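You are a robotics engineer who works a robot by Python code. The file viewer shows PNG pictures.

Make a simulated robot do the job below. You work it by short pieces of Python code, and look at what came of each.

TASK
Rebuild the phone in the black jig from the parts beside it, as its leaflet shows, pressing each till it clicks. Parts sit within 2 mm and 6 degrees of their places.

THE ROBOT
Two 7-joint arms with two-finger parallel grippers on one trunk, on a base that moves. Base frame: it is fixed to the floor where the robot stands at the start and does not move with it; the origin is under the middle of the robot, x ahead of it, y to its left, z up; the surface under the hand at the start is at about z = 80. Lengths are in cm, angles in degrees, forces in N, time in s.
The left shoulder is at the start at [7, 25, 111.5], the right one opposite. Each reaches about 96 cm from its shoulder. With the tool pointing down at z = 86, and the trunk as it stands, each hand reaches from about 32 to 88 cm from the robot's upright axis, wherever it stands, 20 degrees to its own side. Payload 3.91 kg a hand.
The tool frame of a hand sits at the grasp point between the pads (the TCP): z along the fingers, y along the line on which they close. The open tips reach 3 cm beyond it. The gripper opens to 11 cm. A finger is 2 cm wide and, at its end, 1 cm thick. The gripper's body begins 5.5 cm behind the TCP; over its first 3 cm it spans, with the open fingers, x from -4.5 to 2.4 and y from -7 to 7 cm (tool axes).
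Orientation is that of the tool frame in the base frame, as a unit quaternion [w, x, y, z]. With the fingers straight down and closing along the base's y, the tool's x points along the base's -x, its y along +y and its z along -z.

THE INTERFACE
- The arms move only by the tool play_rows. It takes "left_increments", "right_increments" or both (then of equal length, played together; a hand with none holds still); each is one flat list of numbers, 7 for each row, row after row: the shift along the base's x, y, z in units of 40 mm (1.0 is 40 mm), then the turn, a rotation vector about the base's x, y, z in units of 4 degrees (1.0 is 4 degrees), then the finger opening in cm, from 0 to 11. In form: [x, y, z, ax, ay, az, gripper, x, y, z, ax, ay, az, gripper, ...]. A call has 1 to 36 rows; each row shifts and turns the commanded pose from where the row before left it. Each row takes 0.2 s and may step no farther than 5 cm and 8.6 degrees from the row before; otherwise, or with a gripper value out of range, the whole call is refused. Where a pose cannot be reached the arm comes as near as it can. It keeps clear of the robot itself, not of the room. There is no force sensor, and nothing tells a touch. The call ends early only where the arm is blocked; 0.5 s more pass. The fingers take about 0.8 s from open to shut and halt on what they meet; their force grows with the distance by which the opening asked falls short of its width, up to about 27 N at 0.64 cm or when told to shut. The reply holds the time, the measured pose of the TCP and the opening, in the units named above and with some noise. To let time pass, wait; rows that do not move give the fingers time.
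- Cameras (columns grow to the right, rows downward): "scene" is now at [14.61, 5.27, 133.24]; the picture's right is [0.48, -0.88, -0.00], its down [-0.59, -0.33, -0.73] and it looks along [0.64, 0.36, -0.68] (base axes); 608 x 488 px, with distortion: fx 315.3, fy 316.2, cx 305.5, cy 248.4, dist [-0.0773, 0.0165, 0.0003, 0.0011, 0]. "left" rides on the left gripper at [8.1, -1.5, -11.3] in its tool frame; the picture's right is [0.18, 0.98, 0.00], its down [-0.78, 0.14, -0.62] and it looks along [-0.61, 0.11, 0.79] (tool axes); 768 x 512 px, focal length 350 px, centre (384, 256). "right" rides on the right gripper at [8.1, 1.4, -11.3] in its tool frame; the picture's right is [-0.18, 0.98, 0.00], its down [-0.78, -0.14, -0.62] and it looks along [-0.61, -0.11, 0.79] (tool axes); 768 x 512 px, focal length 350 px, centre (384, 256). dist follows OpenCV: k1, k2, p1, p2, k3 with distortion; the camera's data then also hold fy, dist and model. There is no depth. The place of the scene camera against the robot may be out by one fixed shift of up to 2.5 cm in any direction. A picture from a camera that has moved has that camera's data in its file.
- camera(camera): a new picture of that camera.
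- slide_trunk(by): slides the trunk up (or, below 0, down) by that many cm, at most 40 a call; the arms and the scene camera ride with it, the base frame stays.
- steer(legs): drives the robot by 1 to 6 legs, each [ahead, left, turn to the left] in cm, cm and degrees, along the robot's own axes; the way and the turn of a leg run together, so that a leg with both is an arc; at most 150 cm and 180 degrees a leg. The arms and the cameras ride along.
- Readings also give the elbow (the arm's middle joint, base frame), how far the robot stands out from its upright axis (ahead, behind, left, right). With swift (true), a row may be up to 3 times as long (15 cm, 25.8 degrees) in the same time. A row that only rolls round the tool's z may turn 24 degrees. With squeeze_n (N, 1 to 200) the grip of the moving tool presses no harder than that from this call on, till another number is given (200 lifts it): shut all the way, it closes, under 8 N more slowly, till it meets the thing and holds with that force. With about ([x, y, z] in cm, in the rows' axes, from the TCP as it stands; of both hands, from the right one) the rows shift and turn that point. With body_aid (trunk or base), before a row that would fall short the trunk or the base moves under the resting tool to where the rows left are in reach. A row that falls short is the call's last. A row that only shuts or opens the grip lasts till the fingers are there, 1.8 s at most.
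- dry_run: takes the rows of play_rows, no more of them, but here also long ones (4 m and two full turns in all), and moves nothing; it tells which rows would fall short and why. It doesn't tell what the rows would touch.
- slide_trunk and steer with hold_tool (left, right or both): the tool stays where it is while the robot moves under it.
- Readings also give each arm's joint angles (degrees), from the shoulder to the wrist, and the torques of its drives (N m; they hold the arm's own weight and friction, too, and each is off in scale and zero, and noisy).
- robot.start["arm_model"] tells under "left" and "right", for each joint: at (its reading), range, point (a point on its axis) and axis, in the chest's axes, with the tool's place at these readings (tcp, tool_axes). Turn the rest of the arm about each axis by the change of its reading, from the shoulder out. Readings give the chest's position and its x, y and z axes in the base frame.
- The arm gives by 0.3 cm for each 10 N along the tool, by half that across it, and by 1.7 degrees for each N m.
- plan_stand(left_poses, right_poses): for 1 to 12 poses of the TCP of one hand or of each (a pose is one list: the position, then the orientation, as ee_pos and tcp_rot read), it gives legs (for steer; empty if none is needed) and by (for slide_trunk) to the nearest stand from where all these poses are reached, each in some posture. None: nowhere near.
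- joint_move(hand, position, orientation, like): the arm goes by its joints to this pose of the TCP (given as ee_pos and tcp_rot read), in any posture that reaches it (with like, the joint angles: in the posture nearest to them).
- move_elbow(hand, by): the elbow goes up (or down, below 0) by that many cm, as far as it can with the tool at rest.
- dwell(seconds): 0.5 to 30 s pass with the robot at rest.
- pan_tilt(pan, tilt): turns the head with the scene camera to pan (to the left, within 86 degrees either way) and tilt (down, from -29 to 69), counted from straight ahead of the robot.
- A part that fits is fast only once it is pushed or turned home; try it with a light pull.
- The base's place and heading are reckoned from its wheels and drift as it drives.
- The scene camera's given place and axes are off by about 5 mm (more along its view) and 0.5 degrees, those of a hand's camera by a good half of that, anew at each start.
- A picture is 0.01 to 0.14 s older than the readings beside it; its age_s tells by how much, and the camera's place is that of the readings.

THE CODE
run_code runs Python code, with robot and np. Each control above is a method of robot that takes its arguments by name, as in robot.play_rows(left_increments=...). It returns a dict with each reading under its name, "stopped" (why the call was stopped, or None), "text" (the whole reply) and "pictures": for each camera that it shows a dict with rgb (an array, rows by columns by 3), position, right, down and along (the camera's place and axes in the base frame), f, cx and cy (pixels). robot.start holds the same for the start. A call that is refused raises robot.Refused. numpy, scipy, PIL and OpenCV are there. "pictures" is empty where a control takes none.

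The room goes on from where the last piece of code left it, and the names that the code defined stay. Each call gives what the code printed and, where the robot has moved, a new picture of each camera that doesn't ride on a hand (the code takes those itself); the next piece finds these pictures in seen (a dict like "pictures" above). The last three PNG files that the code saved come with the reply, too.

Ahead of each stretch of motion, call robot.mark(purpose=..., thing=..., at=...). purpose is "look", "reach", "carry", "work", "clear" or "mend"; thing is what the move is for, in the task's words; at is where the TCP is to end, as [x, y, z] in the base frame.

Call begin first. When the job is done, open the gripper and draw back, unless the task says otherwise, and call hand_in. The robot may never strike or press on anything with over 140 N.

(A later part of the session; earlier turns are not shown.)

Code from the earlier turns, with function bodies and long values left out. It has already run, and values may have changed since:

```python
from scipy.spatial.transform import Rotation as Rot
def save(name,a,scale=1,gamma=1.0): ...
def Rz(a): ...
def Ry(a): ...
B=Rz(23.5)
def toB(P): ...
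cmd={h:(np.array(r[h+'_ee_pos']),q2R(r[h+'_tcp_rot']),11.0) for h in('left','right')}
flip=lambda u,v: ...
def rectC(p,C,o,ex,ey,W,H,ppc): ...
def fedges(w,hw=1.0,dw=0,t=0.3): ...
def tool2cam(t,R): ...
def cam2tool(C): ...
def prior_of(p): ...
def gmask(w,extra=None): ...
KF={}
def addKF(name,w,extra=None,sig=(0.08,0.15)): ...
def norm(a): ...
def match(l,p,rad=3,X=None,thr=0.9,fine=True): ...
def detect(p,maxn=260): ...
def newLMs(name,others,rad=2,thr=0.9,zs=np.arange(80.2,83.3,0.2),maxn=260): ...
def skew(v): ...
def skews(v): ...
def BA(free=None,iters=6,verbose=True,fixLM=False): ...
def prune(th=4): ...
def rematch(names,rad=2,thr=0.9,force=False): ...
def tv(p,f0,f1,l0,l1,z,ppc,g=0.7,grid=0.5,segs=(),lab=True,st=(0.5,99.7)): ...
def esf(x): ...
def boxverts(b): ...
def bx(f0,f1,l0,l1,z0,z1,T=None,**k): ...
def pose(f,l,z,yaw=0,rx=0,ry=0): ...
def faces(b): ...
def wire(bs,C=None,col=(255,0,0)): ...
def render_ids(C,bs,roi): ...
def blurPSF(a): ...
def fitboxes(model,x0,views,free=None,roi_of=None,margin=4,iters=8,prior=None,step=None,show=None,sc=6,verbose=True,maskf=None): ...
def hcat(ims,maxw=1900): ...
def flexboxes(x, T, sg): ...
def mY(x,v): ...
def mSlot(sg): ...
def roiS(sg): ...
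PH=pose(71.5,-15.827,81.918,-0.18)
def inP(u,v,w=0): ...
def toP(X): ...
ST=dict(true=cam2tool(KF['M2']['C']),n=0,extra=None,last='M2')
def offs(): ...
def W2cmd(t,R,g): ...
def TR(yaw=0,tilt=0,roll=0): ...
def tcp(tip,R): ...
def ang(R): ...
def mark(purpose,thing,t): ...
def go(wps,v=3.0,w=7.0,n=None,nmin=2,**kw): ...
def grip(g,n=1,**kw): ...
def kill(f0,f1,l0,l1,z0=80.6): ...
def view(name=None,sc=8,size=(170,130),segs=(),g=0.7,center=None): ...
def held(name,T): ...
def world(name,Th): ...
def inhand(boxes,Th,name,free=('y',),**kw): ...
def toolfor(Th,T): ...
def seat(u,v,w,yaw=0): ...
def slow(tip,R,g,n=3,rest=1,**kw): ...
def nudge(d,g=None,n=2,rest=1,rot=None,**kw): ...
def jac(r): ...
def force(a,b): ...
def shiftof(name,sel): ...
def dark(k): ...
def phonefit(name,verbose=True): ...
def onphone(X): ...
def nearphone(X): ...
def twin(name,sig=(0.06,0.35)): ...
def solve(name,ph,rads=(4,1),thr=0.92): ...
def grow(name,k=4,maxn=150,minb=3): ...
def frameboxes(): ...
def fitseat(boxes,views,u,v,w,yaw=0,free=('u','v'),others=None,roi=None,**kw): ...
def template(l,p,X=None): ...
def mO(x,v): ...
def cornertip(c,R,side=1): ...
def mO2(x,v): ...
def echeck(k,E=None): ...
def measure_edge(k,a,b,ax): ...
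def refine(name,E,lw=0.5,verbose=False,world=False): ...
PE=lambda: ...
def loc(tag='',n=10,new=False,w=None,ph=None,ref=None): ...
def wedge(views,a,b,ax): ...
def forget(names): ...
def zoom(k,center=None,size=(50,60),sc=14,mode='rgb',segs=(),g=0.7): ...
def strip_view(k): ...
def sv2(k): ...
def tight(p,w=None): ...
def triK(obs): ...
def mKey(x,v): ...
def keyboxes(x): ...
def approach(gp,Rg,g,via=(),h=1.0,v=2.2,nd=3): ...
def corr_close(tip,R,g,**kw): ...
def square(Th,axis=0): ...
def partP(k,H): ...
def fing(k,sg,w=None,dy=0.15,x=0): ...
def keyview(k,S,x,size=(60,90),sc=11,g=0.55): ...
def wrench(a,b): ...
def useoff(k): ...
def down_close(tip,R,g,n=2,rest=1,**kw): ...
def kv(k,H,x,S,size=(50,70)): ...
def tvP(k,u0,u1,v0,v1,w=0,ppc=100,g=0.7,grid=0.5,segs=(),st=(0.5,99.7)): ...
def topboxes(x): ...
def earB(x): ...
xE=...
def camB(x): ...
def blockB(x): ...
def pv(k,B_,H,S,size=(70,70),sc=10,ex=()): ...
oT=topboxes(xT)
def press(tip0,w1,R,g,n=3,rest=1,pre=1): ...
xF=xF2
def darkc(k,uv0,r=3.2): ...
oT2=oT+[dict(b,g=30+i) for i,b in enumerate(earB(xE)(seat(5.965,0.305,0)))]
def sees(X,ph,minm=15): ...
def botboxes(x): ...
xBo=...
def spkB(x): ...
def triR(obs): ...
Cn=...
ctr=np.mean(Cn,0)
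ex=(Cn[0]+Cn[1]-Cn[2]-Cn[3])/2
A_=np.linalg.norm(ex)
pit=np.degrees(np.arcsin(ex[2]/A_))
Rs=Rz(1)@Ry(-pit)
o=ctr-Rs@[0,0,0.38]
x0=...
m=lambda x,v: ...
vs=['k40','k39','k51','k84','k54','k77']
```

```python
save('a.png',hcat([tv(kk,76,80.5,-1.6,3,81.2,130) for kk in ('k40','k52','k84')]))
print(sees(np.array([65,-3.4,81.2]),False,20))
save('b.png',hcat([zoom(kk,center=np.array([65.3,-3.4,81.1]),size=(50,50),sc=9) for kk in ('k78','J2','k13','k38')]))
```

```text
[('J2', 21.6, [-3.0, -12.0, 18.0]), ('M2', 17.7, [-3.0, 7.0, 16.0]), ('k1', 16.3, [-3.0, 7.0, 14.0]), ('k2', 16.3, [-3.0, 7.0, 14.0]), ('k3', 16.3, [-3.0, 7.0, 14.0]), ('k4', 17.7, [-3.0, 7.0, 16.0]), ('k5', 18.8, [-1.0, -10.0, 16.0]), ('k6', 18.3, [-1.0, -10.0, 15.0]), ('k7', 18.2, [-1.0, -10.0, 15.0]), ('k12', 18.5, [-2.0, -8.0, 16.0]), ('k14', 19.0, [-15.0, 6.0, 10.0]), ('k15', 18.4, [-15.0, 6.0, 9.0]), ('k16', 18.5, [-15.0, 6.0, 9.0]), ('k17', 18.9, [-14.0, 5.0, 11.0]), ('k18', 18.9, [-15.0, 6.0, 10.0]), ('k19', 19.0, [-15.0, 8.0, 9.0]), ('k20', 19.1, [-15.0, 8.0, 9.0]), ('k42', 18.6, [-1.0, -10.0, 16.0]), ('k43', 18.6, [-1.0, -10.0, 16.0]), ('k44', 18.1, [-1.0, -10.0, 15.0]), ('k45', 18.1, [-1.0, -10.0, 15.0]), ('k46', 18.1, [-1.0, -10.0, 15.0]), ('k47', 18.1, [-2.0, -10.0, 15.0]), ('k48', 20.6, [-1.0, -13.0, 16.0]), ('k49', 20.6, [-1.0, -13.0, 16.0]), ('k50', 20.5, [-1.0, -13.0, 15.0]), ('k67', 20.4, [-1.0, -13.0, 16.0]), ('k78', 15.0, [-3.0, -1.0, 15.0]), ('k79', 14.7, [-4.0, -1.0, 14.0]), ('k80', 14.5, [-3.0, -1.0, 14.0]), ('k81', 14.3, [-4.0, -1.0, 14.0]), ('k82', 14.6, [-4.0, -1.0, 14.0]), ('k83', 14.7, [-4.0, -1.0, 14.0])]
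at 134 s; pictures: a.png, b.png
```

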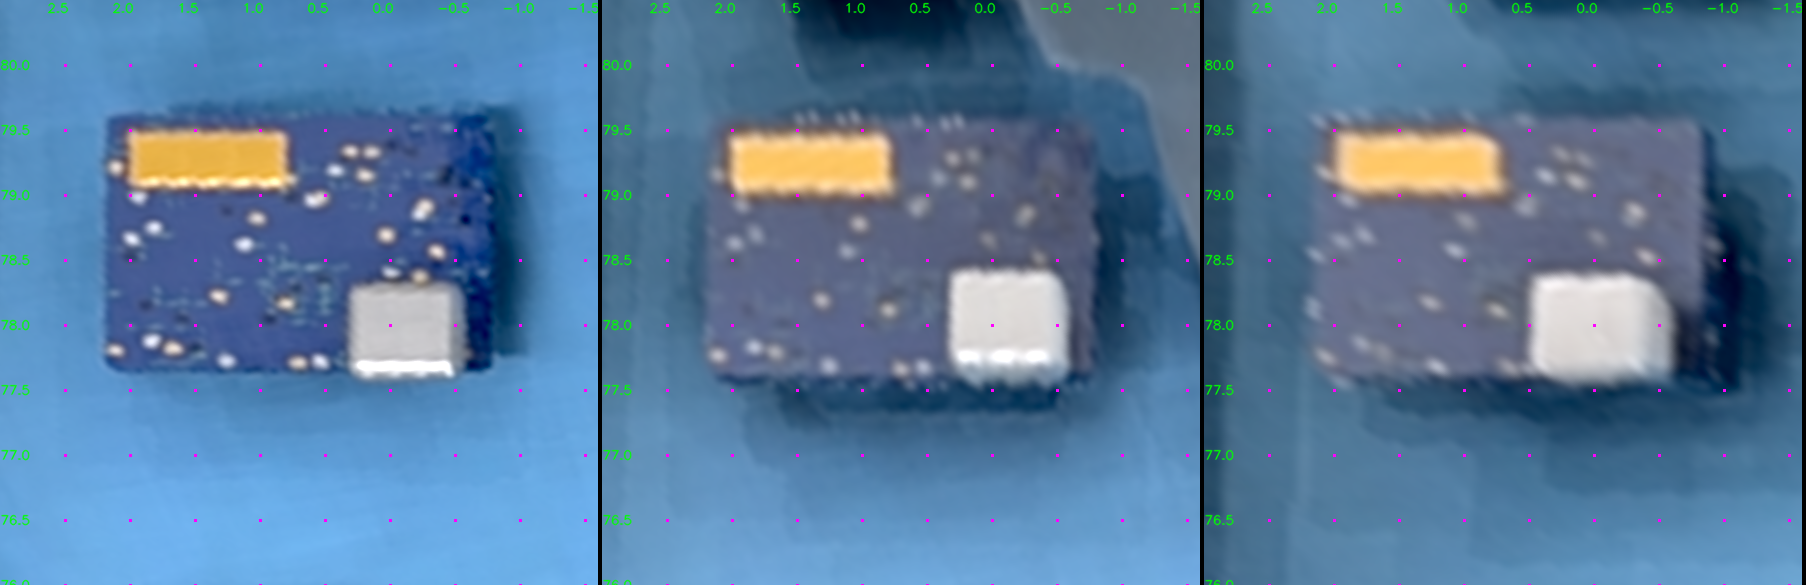

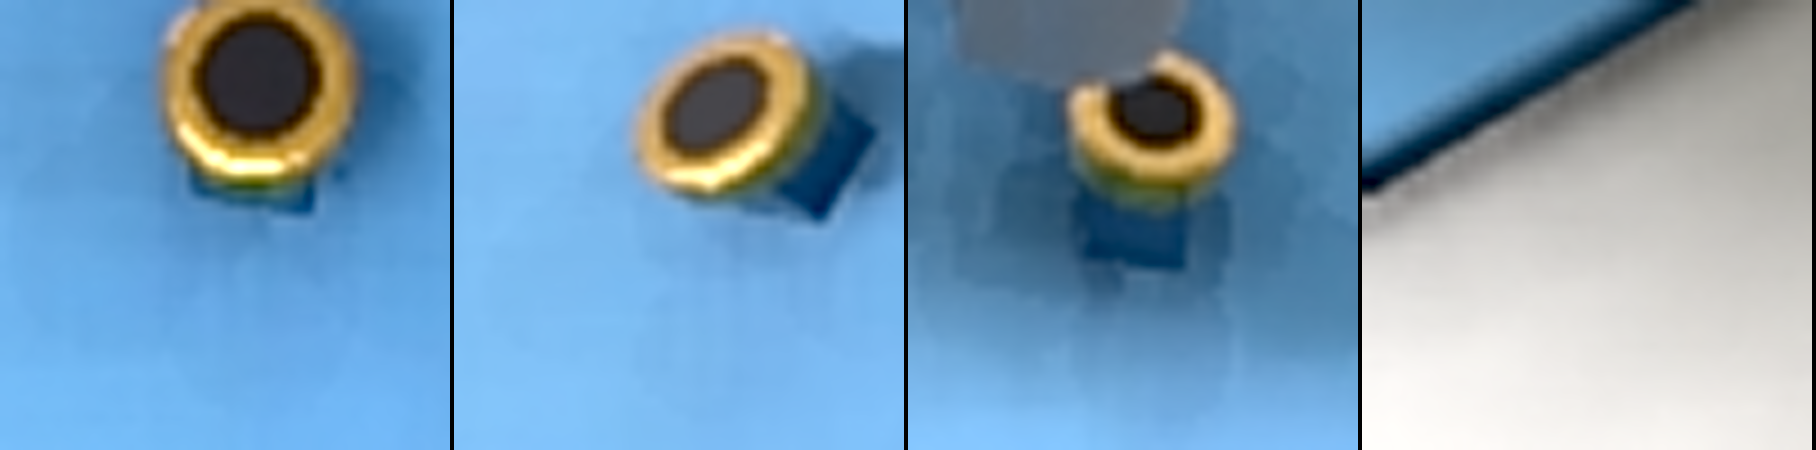

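```python
def subB(x): return lambda T:[bx(-x['A']/2,x['A']/2,-x['Bw']/2,x['Bw']/2,0,x['H'],T,g=0),bx(x['c0'],x['c1'],x['cv0'],x['cv1'],x['H'],x['H']+x['ch'],T,g=1),bx(x['u0'],x['u1'],x['uv0'],x['uv1'],x['H'],x['H']+x['uh'],T,g=2)]
x0=dict(f=78.58,l=0.71,z=81.09,yaw=0,A=1.97,Bw=2.96,H=0.08,c0=0.42,c1=0.87,cv0=0.07,cv1=1.28,ch=0.06,u0=-1.0,u1=-0.33,uv0=-1.28,uv1=-0.45,uh=0.22,pf=0,pl=0,pL=1.3,pW=2.1)
m=lambda x,v:subB(x)(pose(x['f'],x['l'],x['z'],x['yaw']))+blockB(x)
vs=['k40','k52','k39','k84','k54','k70','k68']
xU=fitboxes(m,x0,vs,free=[a for a in x0 if a!='z'],iters=10,margin=3,maskf=tight,show='a.png',sc=4)
def motB(x): return lambda T:[bx(-x['D']/2,x['D']/2,-x['D']/2,x['D']/2,0,x['H'],T,g=0,n=24),bx(-x['D2']/2,x['D2']/2,-x['D2']/2,x['D2']/2,x['H'],x['H']+0.01,T,g=1,n=24)]
x0=dict(f=65.9,l=-3.42,z=81.09,D=0.9,D2=0.58,H=0.3,pf=0,pl=0,pL=0.6,pW=0.6)
m=lambda x,v:motB(x)(pose(x['f'],x['l'],x['z']))+blockB(x)
vs=['k78','J2','k4','k14','k42','k19']
xM=fitboxes(m,x0,vs,free=['f','l'],iters=8,margin=5,maskf=tight,prior=dict(f=1,l=1))
xM=fitboxes(m,xM,vs,free=[a for a in x0 if a!='z'],iters=8,margin=3,maskf=tight,show='b.png',sc=7)
```

```text
rms {'k40': 13.4, 'k52': 6.2, 'k39': 9.5, 'k84': 6.1, 'k54': 7.8, 'k70': 5.8, 'k68': 5.3} f=78.622(0.004) l=0.703(0.003) yaw=-0.618(0.083) A=1.990(0.006) Bw=2.997(0.005) H=0.083(0.003) c0=0.420(0.005) c1=0.849(0.004) cv0=0.098(0.007) cv1=1.308(0.004) ch=0.017(0.002) u0=-1.040(0.005) u1=-0.344(0.004) uv0=-1.242(0.004) uv1=-0.456(0.004) uh=0.206(0.003) pf=-0.035(0.007) pl=0.008(0.008) pL=1.409(0.011) pW=2.182(0.015)
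rms {'k78': 11.2, 'J2': 13.2, 'k4': 10.8, 'k14': 8.9, 'k42': 14.1, 'k19': 9.8} f=65.880(0.001) l=-3.394(0.001)
rms {'k78': 11.3, 'J2': 11.6, 'k4': 10.3, 'k14': 9.3, 'k42': 11.7, 'k19': 9.7} f=65.870(0.001) l=-3.392(0.001) D=0.877(0.002) D2=0.582(0.003) H=0.317(0.002) pf=0.043(0.003) pl=-0.015(0.003) pL=0.635(0.006) pW=0.551(0.005)
at 134 s; pictures: a.png, b.png
```

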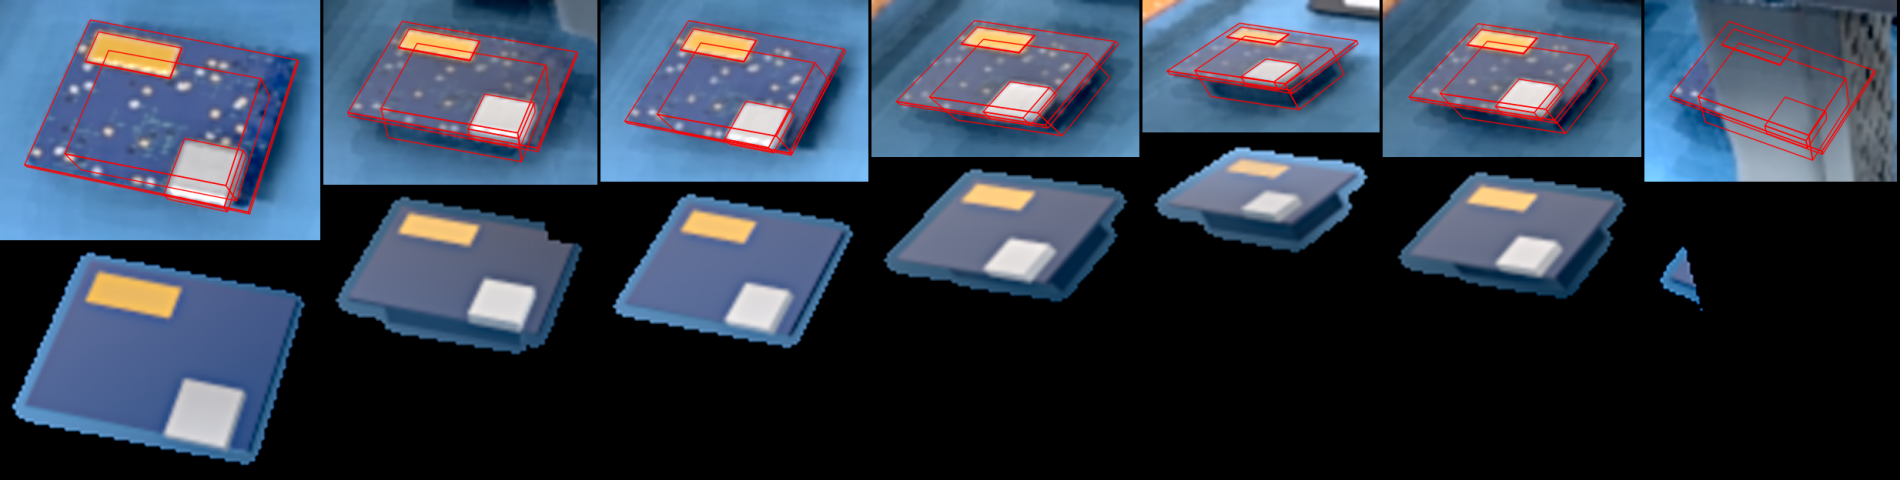

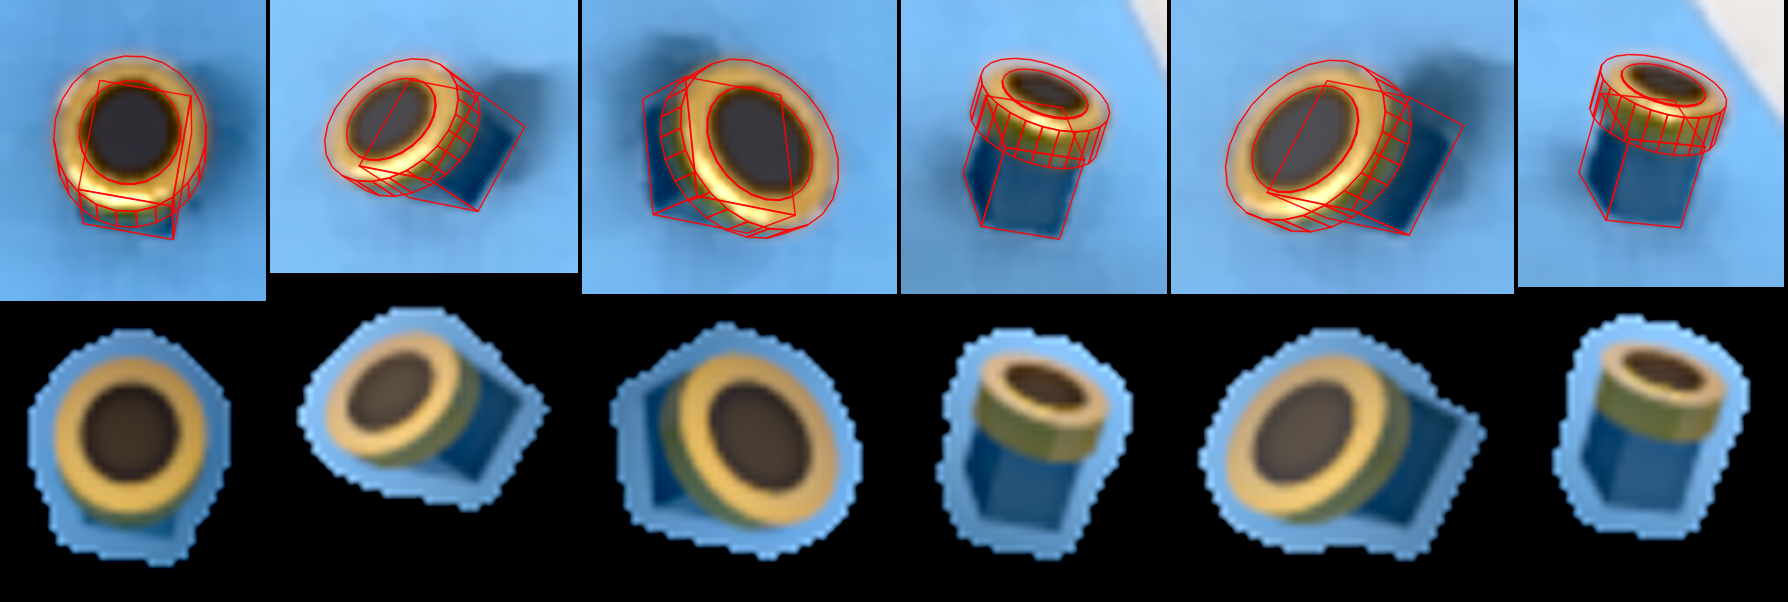

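```python
useoff('k87p')
mark('clear','front camera',tcp(inP(5.6,0.6,2.0),TR()))
go([(inP(5.25,-1.1,0.95),TR(-0.18),0.6),(inP(5.6,0.6,2.0),TR(),3.7)],n=4)
k=loc(new=True)
e=fitseat(camB(xF),[k],5.96,-1.09,0.0,0,free=('u','v','yaw'),others=oT2,maskf=tight,margin=3)
e=fitseat(earB(xE),[k],5.96,0.305,0.0,0,free=('u','v','yaw'),others=oT,maskf=tight,margin=3)
save('a.png',KF[k]['rgb'][::-1,::-1],2,0.8)
save('b.png',hcat([tv(kk,72,86,1.5,7,81.25,75) for kk in ('k39','k40','k52',k[:-1])]))
```

```text
k89 t 135.2 n 413 chi 1.14 tip [ 77.17  -15.379  83.924] ypr [-0.78 -0.39  0.1 ] true-cmd [ 0.269 -0.446  0.16 ] vs prior [-0.06  0.05  0.01] w 3.69 F 
   phone: n 253 34 chi 0.94 tip in P [5.659 0.305 2.028] ypr [-1.61 -0.19  0.07] | frame shift [ 0.008  0.08  -0.003] rot [0.04 0.19 0.83] rise at tip -0.022
   new landmarks 67 ['k72', 'k51', 'k67', 'k42'] 2358
   new landmarks 35 ['k72p', 'k51p', 'k67p', 'k42p'] 2393
rms {'k89p': 10.6} u=5.955(0.003) v=-1.090(0.002) yaw=-0.644(0.766)
rms {'k89p': 7.1} u=5.959(0.001) v=0.308(0.002) yaw=0.242(0.196)
at 135 s; pictures: scene, a.png, b.png
```

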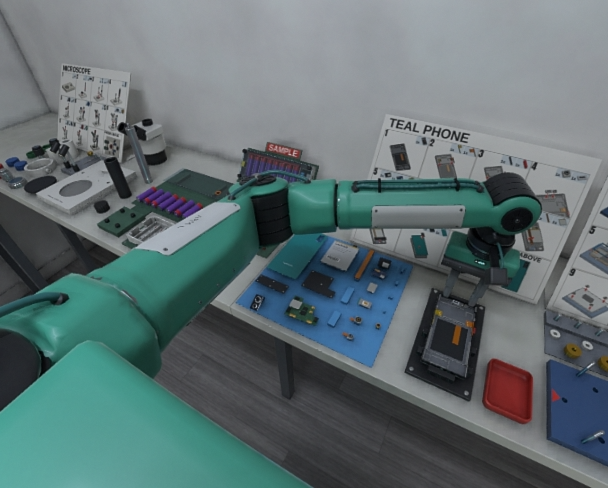

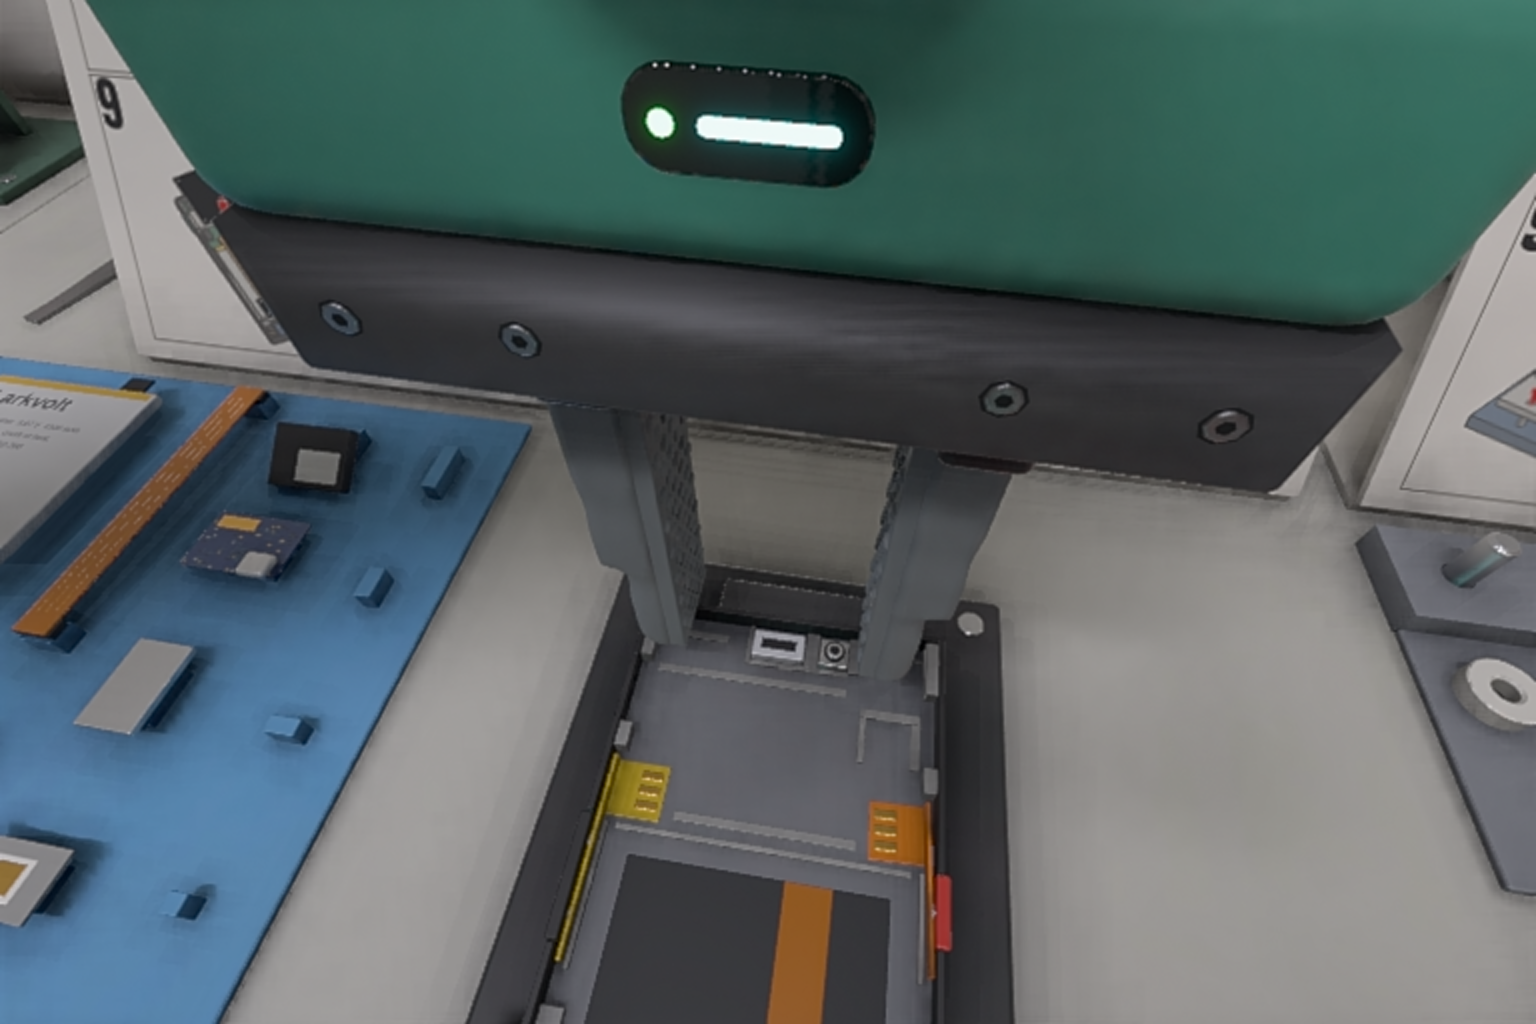

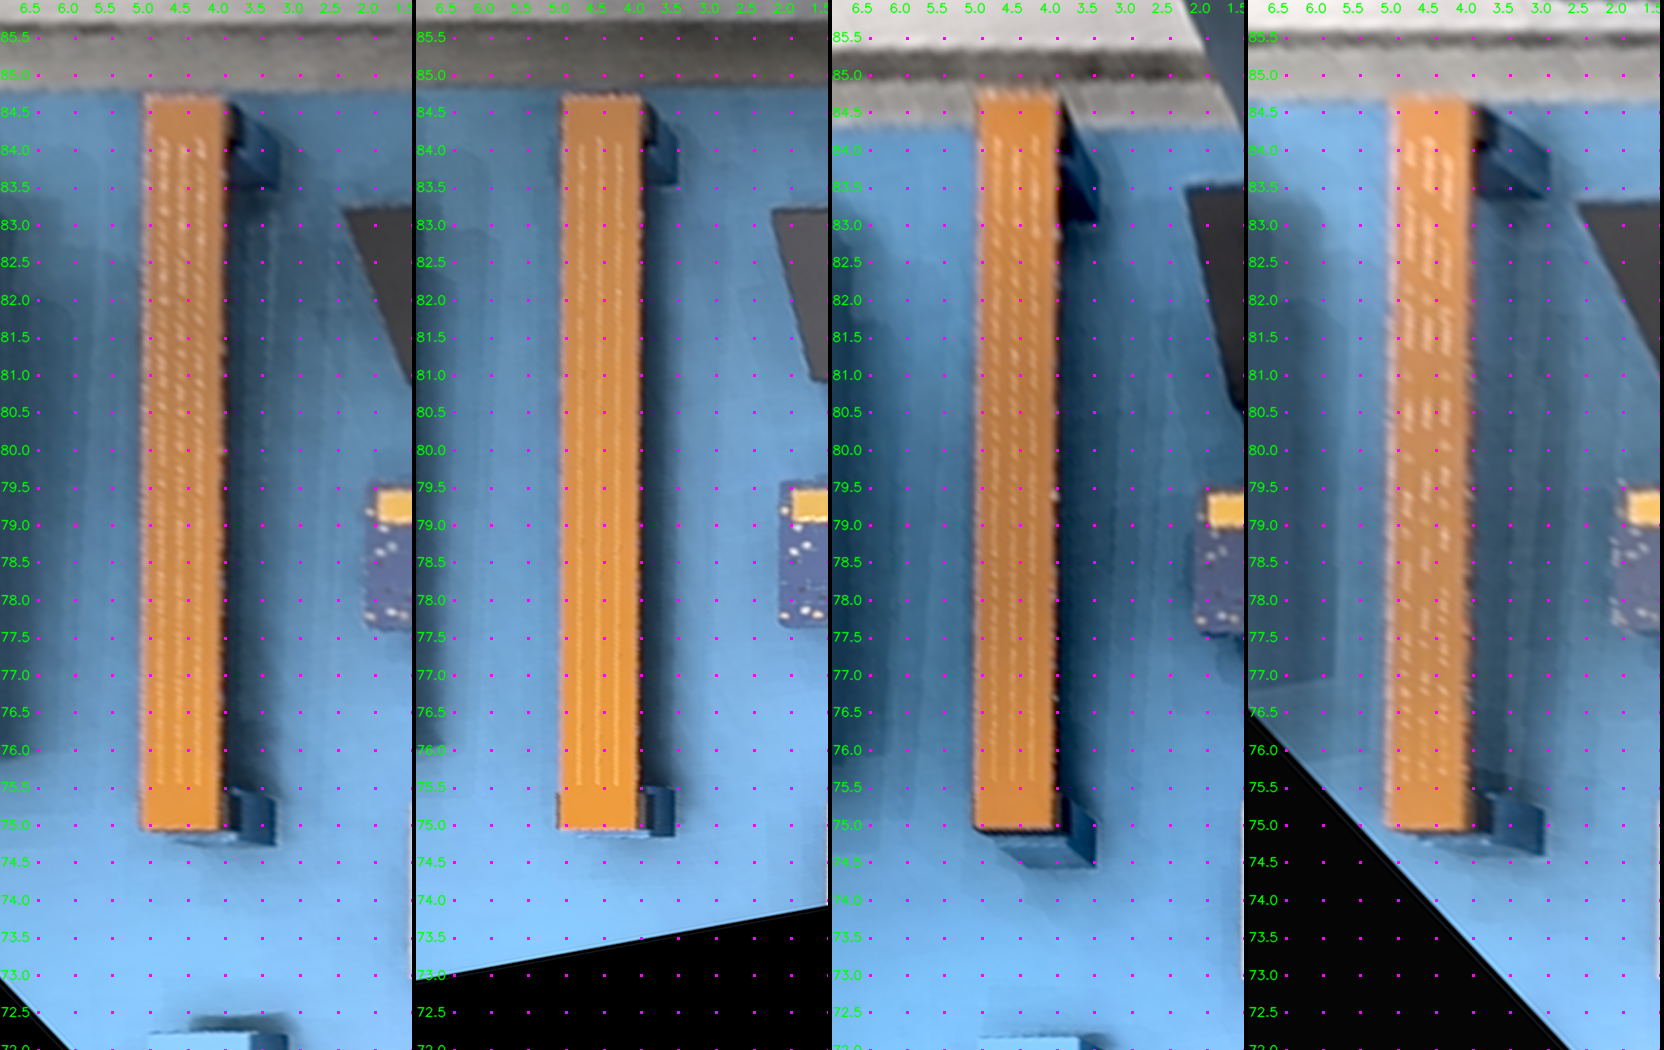

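```python
def meanoff(near=None,names=None):
    names=names or [n for n in KF if n.startswith('k') and not n.endswith('p') and int(n[1:])>=39 and n not in BADK]
    D=[];Rr_=[];Wt=[]
    for n in names:
        p=KF[n];t,R=cam2tool(p['C']);d=t-toB(p['cmd'][0])
        if d[2]>0.36: continue
        D.append(d);Rr_.append(Rot.from_matrix(R@(B.T@p['cmd'][1]).T).as_rotvec());Wt.append(1 if near is None else 0.02+np.exp(-np.sum((t[:2]-np.asarray(near)[:2])**2)/2/6**2))
    Wt=np.array(Wt)/np.sum(Wt);return Wt@np.array(D),Wt@np.array(Rr_)
BADK=set()
def usemean(near=None):
    d,r=meanoff(near);c=cmd['left'];ST['cmd']=c;ST['true']=(toB(c[0])+d,Rot.from_rotvec(r).as_matrix()@B.T@c[1])
def setPD(k):
    global PD
    k=k.rstrip('p');t,R=cam2tool(KF[k]['C']);t2,R2=cam2tool(KF[k+'p']['C']);dR=R@R2.T;PD=(dR,t-dR@t2)
def PW(tip,R): return PD[0]@np.asarray(tip,float)+PD[1],PD[0]@R
setPD(k);d,r=meanoff();print(d,np.degrees(r))
U0=pose(xU['f'],xU['l'],xU['z'],xU['yaw']);Ru=TR(xU['yaw']);gU=U0[0]+U0[1]@[0.25,0,-0.045]
usemean(gU)
mark('reach','sub-board',tcp(gU,Ru))
go([(gU+[-0.5,-4,2.8],Ru,3.6),(gU+[0,-0.3,1.6],Ru,3.6),(gU+[0,0,0.6],Ru,3.6)],v=2.4)
k=loc(new=True)
m=lambda x,v:subB(x)(pose(x['f'],x['l'],x['z'],x['yaw']))+blockB(x)
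xU2=fitboxes(m,xU,[k,'k40','k52','k39','k89'],free=['f','l','yaw','A','Bw','H','u0','u1','uv0','uv1','uh','c0','c1','cv0','cv1','ch'],iters=6,margin=3,maskf=tight,show='a.png',sc=5)
```

```text
[ 0.19985706 -0.44390112  0.16903575] [0.02694965 0.15457064 0.04943623]
k90 t 137.4 n 146 chi 1.06 tip [78.989  0.518 81.525] ypr [-0.78 -0.4   0.11] true-cmd [ 0.314 -0.655  0.063] vs prior [-0.06 -0.1   0.02] w 3.69 F 
   new landmarks 65 ['k41', 'k52', 'k68', 'k83'] 2458
rms {'k90': 12.8, 'k40': 13.4, 'k52': 6.2, 'k39': 9.6, 'k89': 6.4} f=78.628(0.004) l=0.701(0.003) yaw=-0.352(0.087) A=1.982(0.008) Bw=3.011(0.005) H=0.086(0.004) u0=-1.051(0.006) u1=-0.359(0.005) uv0=-1.249(0.005) uv1=-0.457(0.004) uh=0.209(0.004) c0=0.417(0.006) c1=0.850(0.004) cv0=0.105(0.006) cv1=1.310(0.004) ch=0.015(0.003)
at 137 s; pictures: scene, a.png
```

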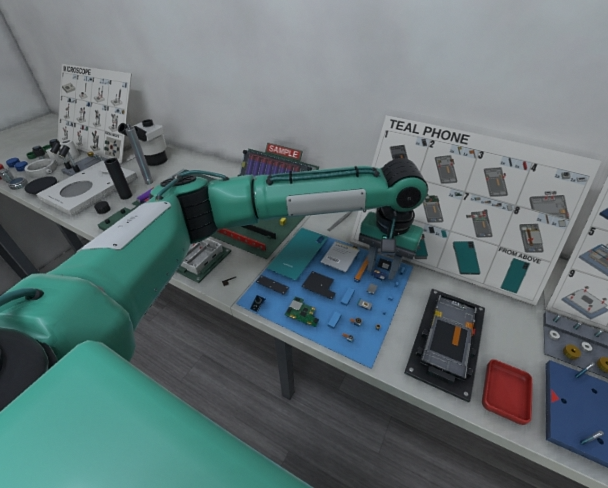

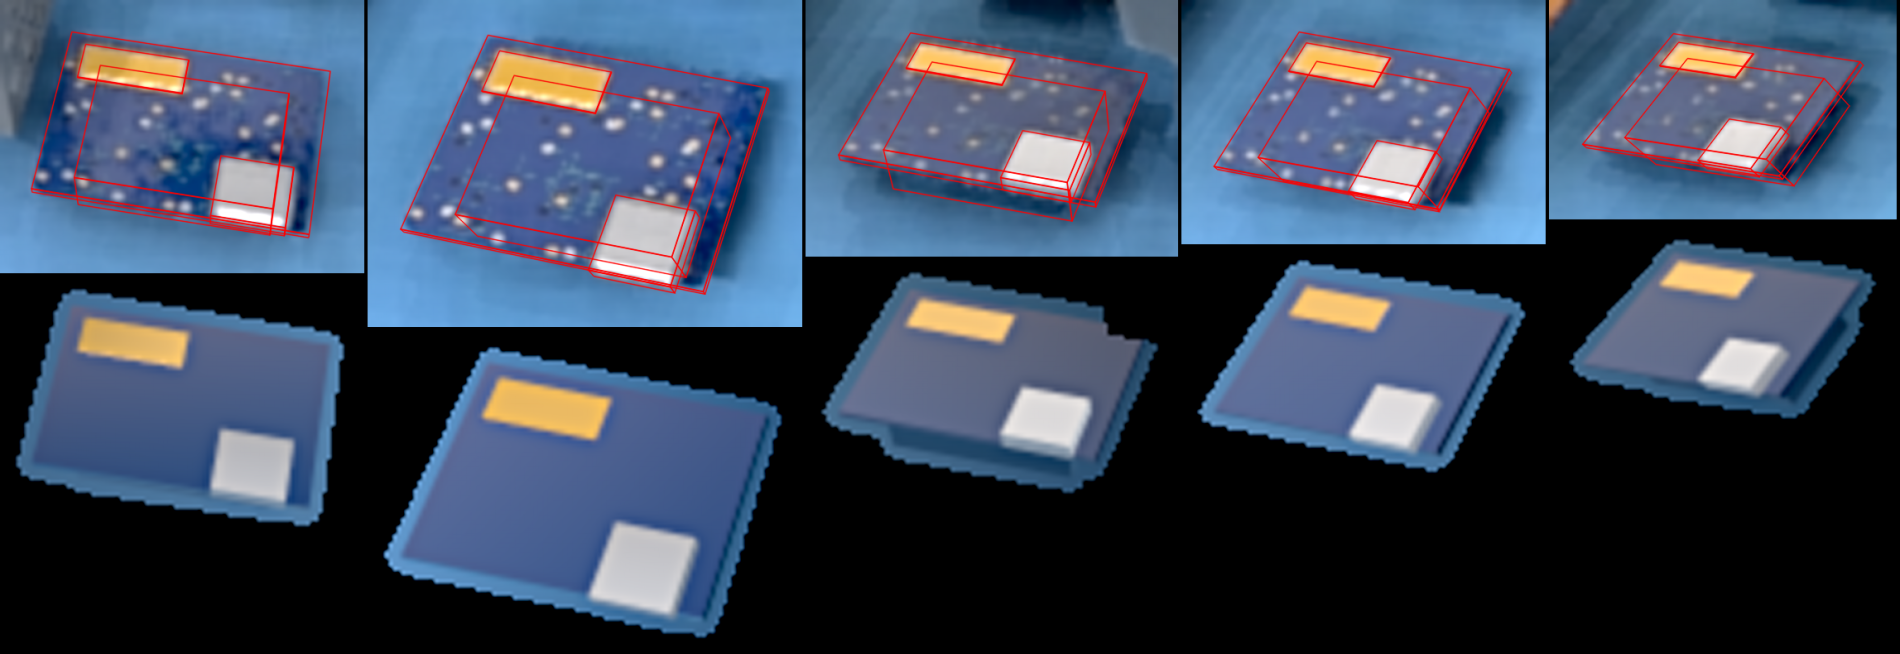

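```python
def blend(a=(0.75,0.65,0.85),k=None):
    """shrink the present offset toward its mean (world part only)"""
    k=(k or ST['last']).rstrip('p');p=KF[k];t,R=cam2tool(p['C']);d=t-toB(p['cmd'][0]);dm,rm=meanoff(t)
    t0,R0=ST['true'];ST['true']=(t0+(1-np.array(a))*(dm-d),R0)
xU=xU2;U0=pose(xU['f'],xU['l'],xU['z'],xU['yaw']);Ru=TR(xU['yaw']);gU=U0[0]+U0[1]@[0.25,0,-0.045]
blend();slow(gU,Ru,3.6,n=2,rest=0)
k=loc();print(held(k,U0)[0])
```

```text
k91 t 138.3 n 190 chi 0.81 tip [78.898  0.729 81.058] ypr [-0.26  0.22 -0.02] true-cmd [ 0.293 -0.566  0.092] vs prior [-0.08 -0.05  0.02] w 3.69 F 
[ 0.26991967 -0.02955894  2.96747745]
at 138 s; pictures: scene
```

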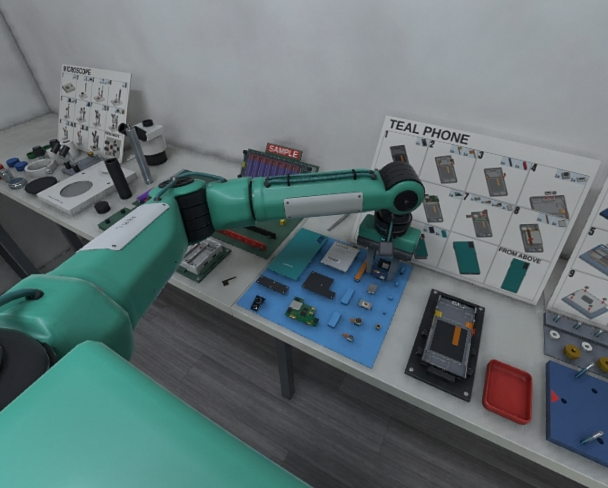

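```python
k0=k
grip(2.4,squeeze_n=12)
kill(77.4,79.9,-1,2.4,81.0)
k=loc(ref=k0)
HU=square(held(k,U0));print(HU[0],held(k,U0)[0])
HU2=inhand(subB(xU),HU,k,free=('x','y','yaw'),show='b.png',sc=8,maskf=tight,margin=3);print(HU2[0])
HU0=inhand(subB(xU),held(k0,U0),k0,free=('x','y','yaw'),maskf=tight,margin=3)
```

```text
k92 t 139.2 n 173 chi 0.79 tip [78.846  0.664 81.011] ypr [-0.3   0.22 -0.15] true-cmd [ 0.241 -0.624  0.045] vs prior [-0.01 -0.02  0.01] w 2.93 F [ 0.4 -0.8 -0.2]
[0.21845054 0.         2.91990555] [0.21845054 0.03580916 2.91990555]
rms {'k92': 13.4} x=0.006(0.003) y=-0.037(0.003) yaw=-0.352(0.142)
[ 0.22414656 -0.03700006  2.91990555]
rms {'k91': 12.5} x=0.002(0.003) y=-0.002(0.003) yaw=-0.494(0.129)
at 139 s; pictures: scene, b.png
```

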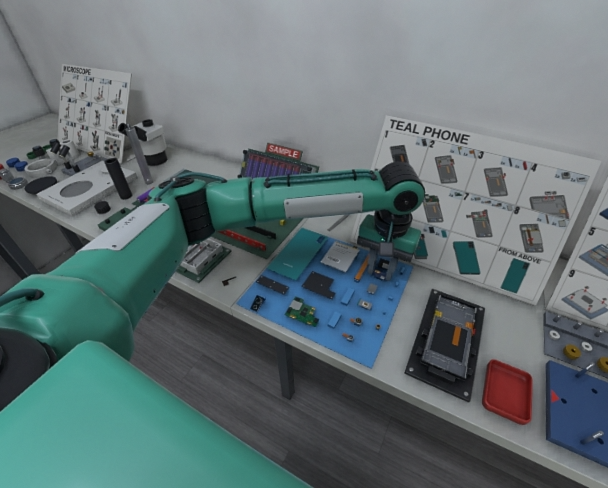

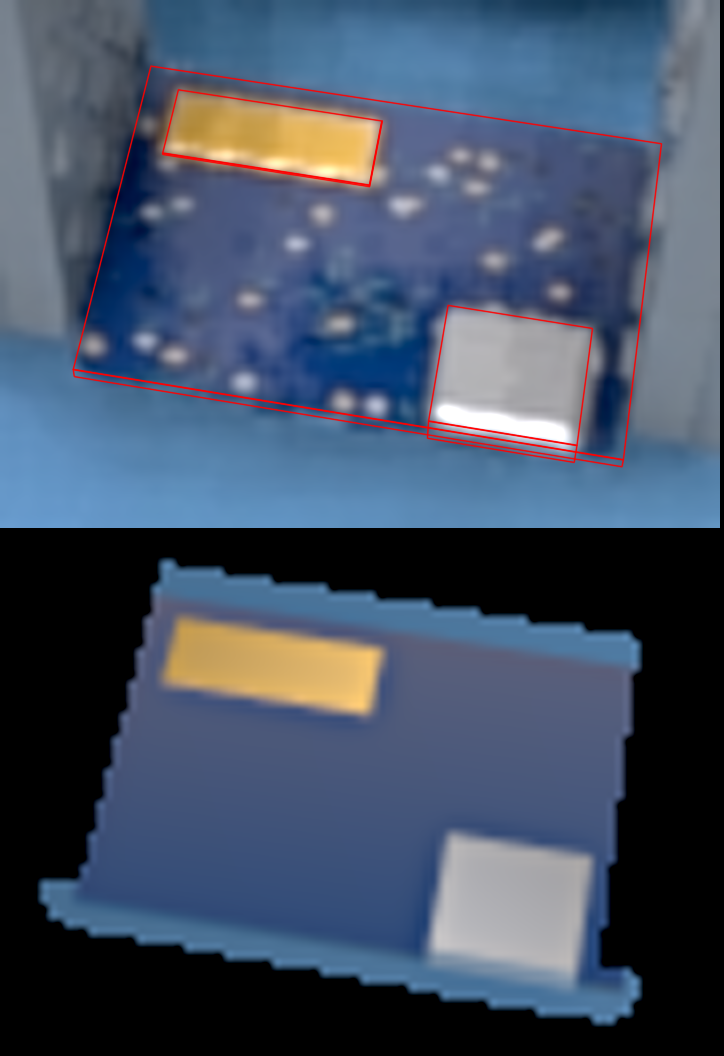

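```python
for a_ in('cv0','cv1','uv0','uv1'): xU[a_]-=0.035
xU['Bw']=2.955
SU=seat(-8.168,0.90,0.11);tp,Rp=toolfor(HU,SU);tw,Rw=PW(tp,Rp)
mark('carry','sub-board',tcp(tw+[0,0,0.1],Rw))
t0=KF[k]['tip'];usemean(tw)
go([(t0+[0,0,1.2],Ru,2.4),(t0+[-2.5,-2.6,3.2],Ru,2.4),(tw+[1.2,2.6,2.6],Rw,2.4)],v=2.6)
k=loc(new=True);setPD(k)
save('a.png',KF[k]['rgb'][::-1,::-1],2,0.8)
```

```text
k93 t 141.7 n 236 chi 1.30 tip [ 64.862 -12.26   84.592] ypr [ 0.71 -0.08 -0.15] true-cmd [ 0.324 -0.338  0.177] vs prior [ 0.11 -0.04  0.03] w 2.93 F 
   phone: n 70 27 chi 1.21 tip in P [-6.633  3.554  2.652] ypr [ 0.01  0.31 -0.14] | frame shift [ 0.009  0.073 -0.023] rot [-0.01  0.39  0.7 ] rise at tip 0.021
   new landmarks 34 ['k67', 'k65', 'k47', 'k83'] 2492
   new landmarks 6 ['k83p', 'k67p', 'k65p', 'k47p'] 2498
at 142 s; pictures: scene, a.png
```

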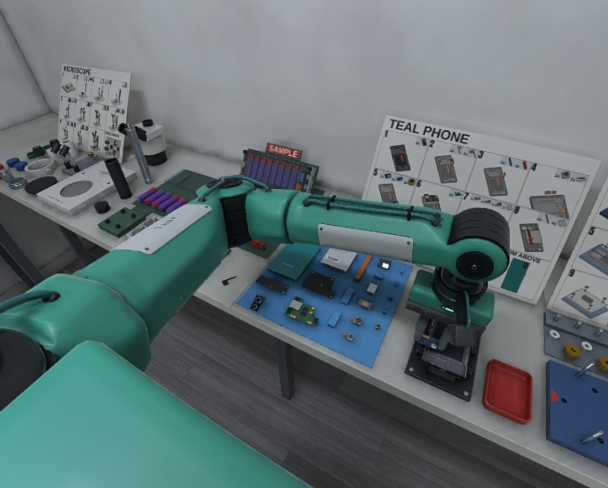

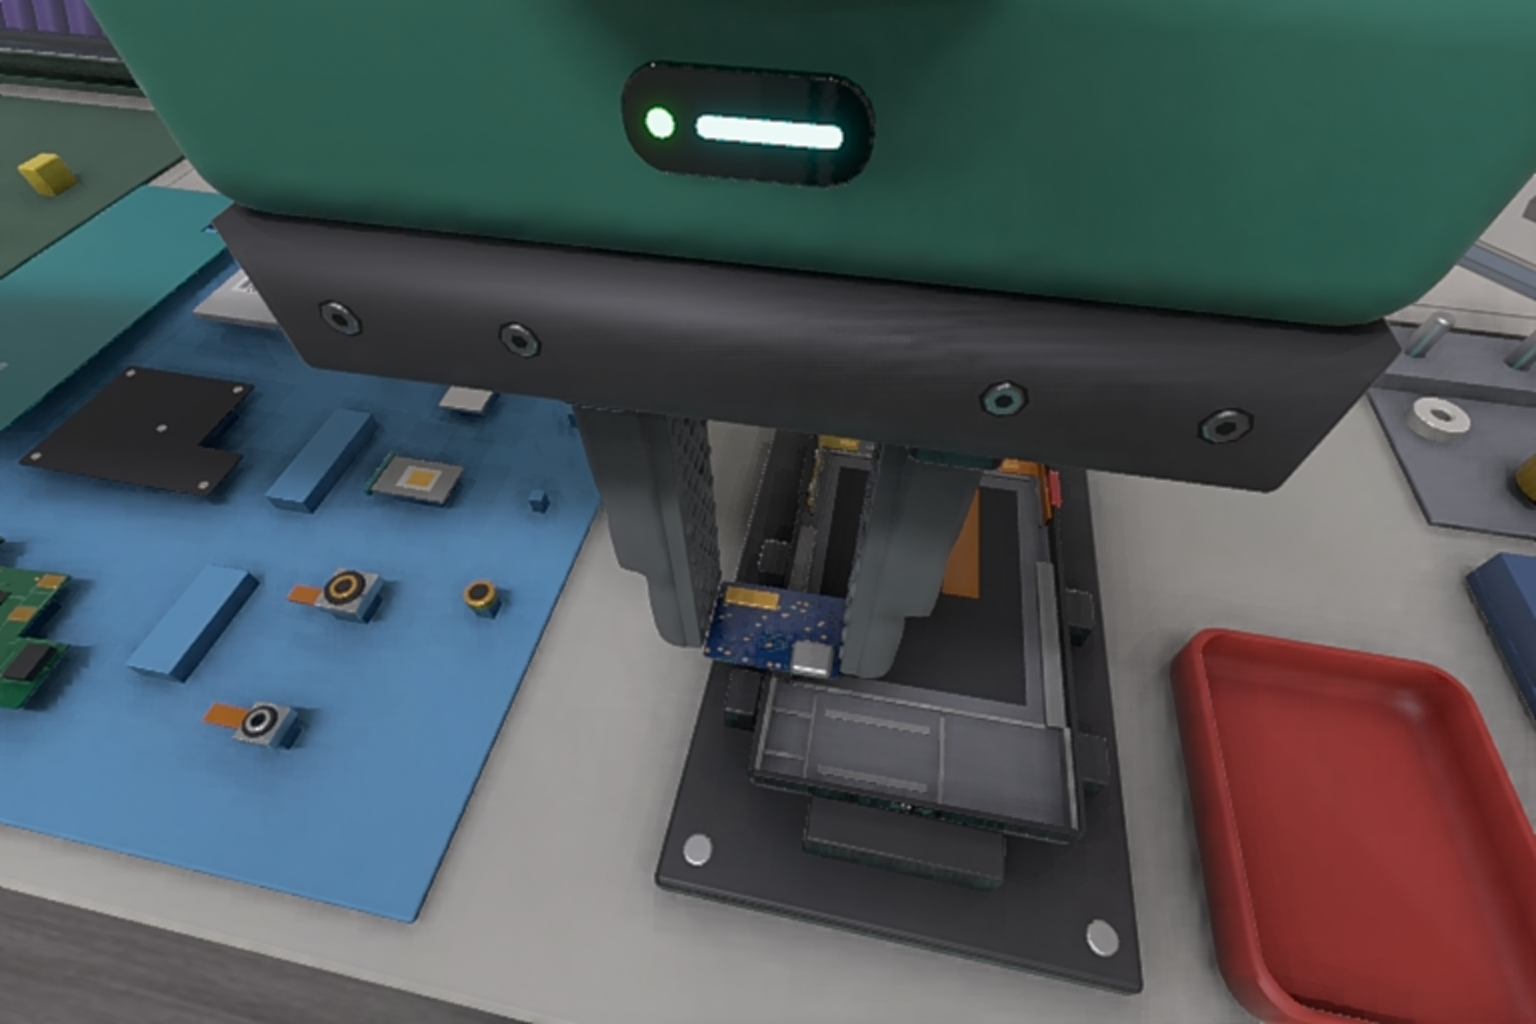

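```python
xb0=dict(xBo,uw=-9.28)
xb=fitboxes(lambda x,v:botboxes(x),xb0,['k93p'],free=['uw','c0','c1','e','s0','s1','m0','m1','a0','a1','b0','b1','r0','r1','q0','q1','rv0','rv1','lv','lu'],roi_of=lambda x,v:[bx(-9.4,-7.0,-3.75,3.75,0,0.57,PH)],margin=1,iters=6,maskf=tight)
print({a:round(b,3) for a,b in xBo.items()})
save('a.png',np.vstack([tvP('k93p',-10,-6,-4.2,4.2,0,170,grid=0.5),tvP('k93p',-10,-6,-4.2,4.2,0,170,segs=wire(botboxes(xb0)[1:],KF['k93p']['C']),grid=0)]))
```

```text
rms {'k93p': 8.1} uw=-9.288(0.002) c0=-6.939(0.003) c1=-6.842(0.004) e=-7.120(0.033) s0=-0.746(0.007) s1=-0.645(0.011) m0=2.456(0.013) m1=2.434(0.014) a0=-7.746(0.009) a1=-7.610(0.022) b0=-8.790(0.007) b1=-8.646(0.040) r0=-7.576(0.010) r1=-7.388(0.005) q0=-8.980(0.005) q1=-8.770(0.010) rv0=-0.389(0.015) rv1=2.163(0.016) lv=3.464(0.002) lu=-6.947(0.009)
{'uw': -9.214, 'h': 0.125, 'c0': -6.931, 'c1': -6.82, 'e': -7.077, 's0': -0.757, 's1': -0.661, 'm0': 2.412, 'm1': 2.495, 'a0': -7.683, 'a1': -7.579, 'b0': -8.737, 'b1': -8.651, 'r0': -7.566, 'r1': -7.376, 'q0': -8.96, 'q1': -8.758, 'rv0': -0.356, 'rv1': 2.183, 'hr': 0.094, 'lv': 3.475, 'lu': -6.917, 'lh': 0.478, 'bu': -6.871}
at 142 s; pictures: a.png
```

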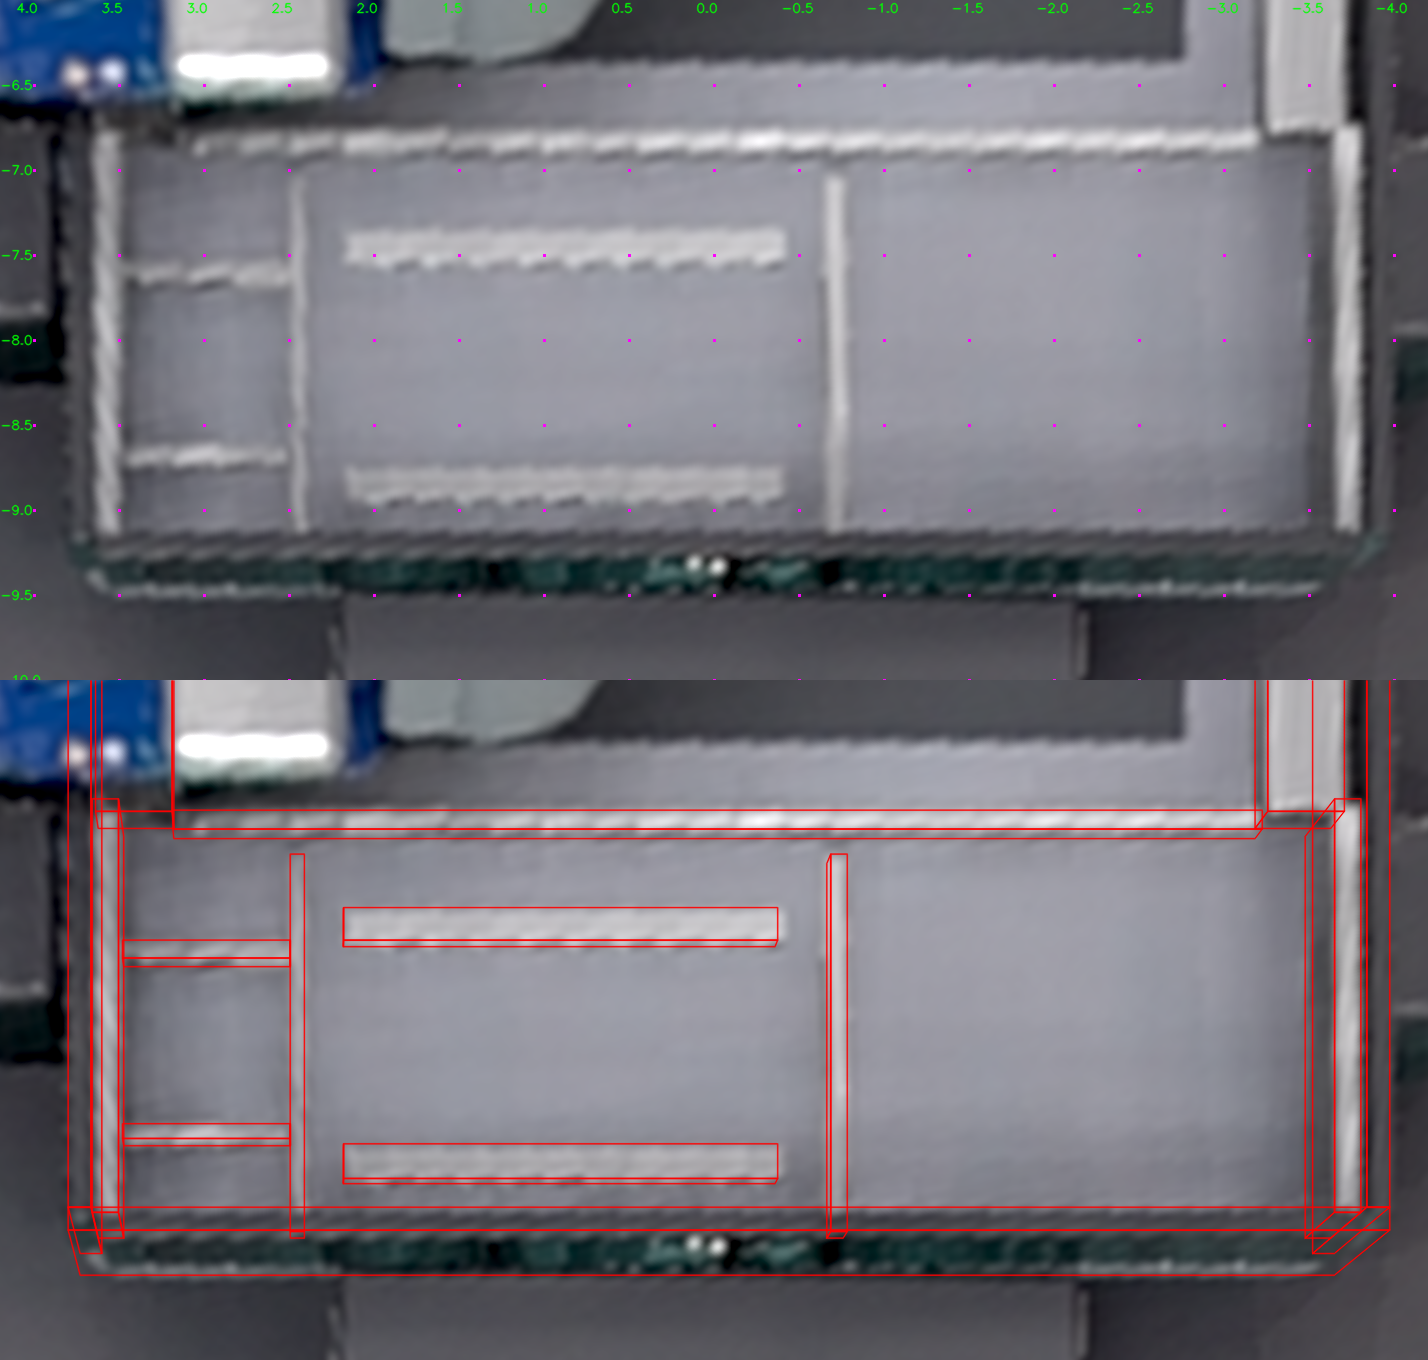

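```python
xBo['uw']=-9.283
SU=seat(-8.175,0.89,0.11);tp,Rp=toolfor(HU,SU)
blend((0.5,0.4,0.6))
go([(tp+[0.25,0.2,1.3],Rp,2.4),(tp+[0.1,-0.03,0.7],Rp,2.4)],v=1.3)
k=loc(new=True);setPD(k);kref=k;print(partP(k,HU))
HU2=inhand(subB(xU),HU,k,free=('x','y','yaw'),maskf=tight,margin=3);print(HU2[0])
save('a.png',pv(k,subB(xU),HU,SU,size=(150,110),sc=6,ex=botboxes(xBo)[1:11]))
```

```text
k94 t 142.9 n 160 chi 1.24 tip [ 63.709 -15.017  82.66 ] ypr [ 0.67 -0.13  0.01] true-cmd [ 0.348 -0.457  0.16 ] vs prior [0.09 0.02 0.02] w 2.93 F 
   phone: n 6 7 chi 0.59 tip in P [-7.705  0.778  0.756] ypr [ 0.32 -0.15  0.04] | frame shift [-0.084  0.053 -0.01 ] rot [-0.03 -0.02  0.34] rise at tip -0.013
   new landmarks 60 ['k93', 'k65', 'k67', 'k63'] 2558
   new landmarks 1 ['k93p', 'k65p', 'k67p', 'k63p'] 2559
(array([-7.923,  0.776,  0.836]), array([0.5 , 0.37, 0.04]))
rms {'k94p': 14.2} x=-0.006(0.003) y=0.001(0.003) yaw=-0.577(0.145)
[2.12876817e-01 1.36226731e-03 2.91990555e+00]
at 143 s; pictures: scene, a.png
```

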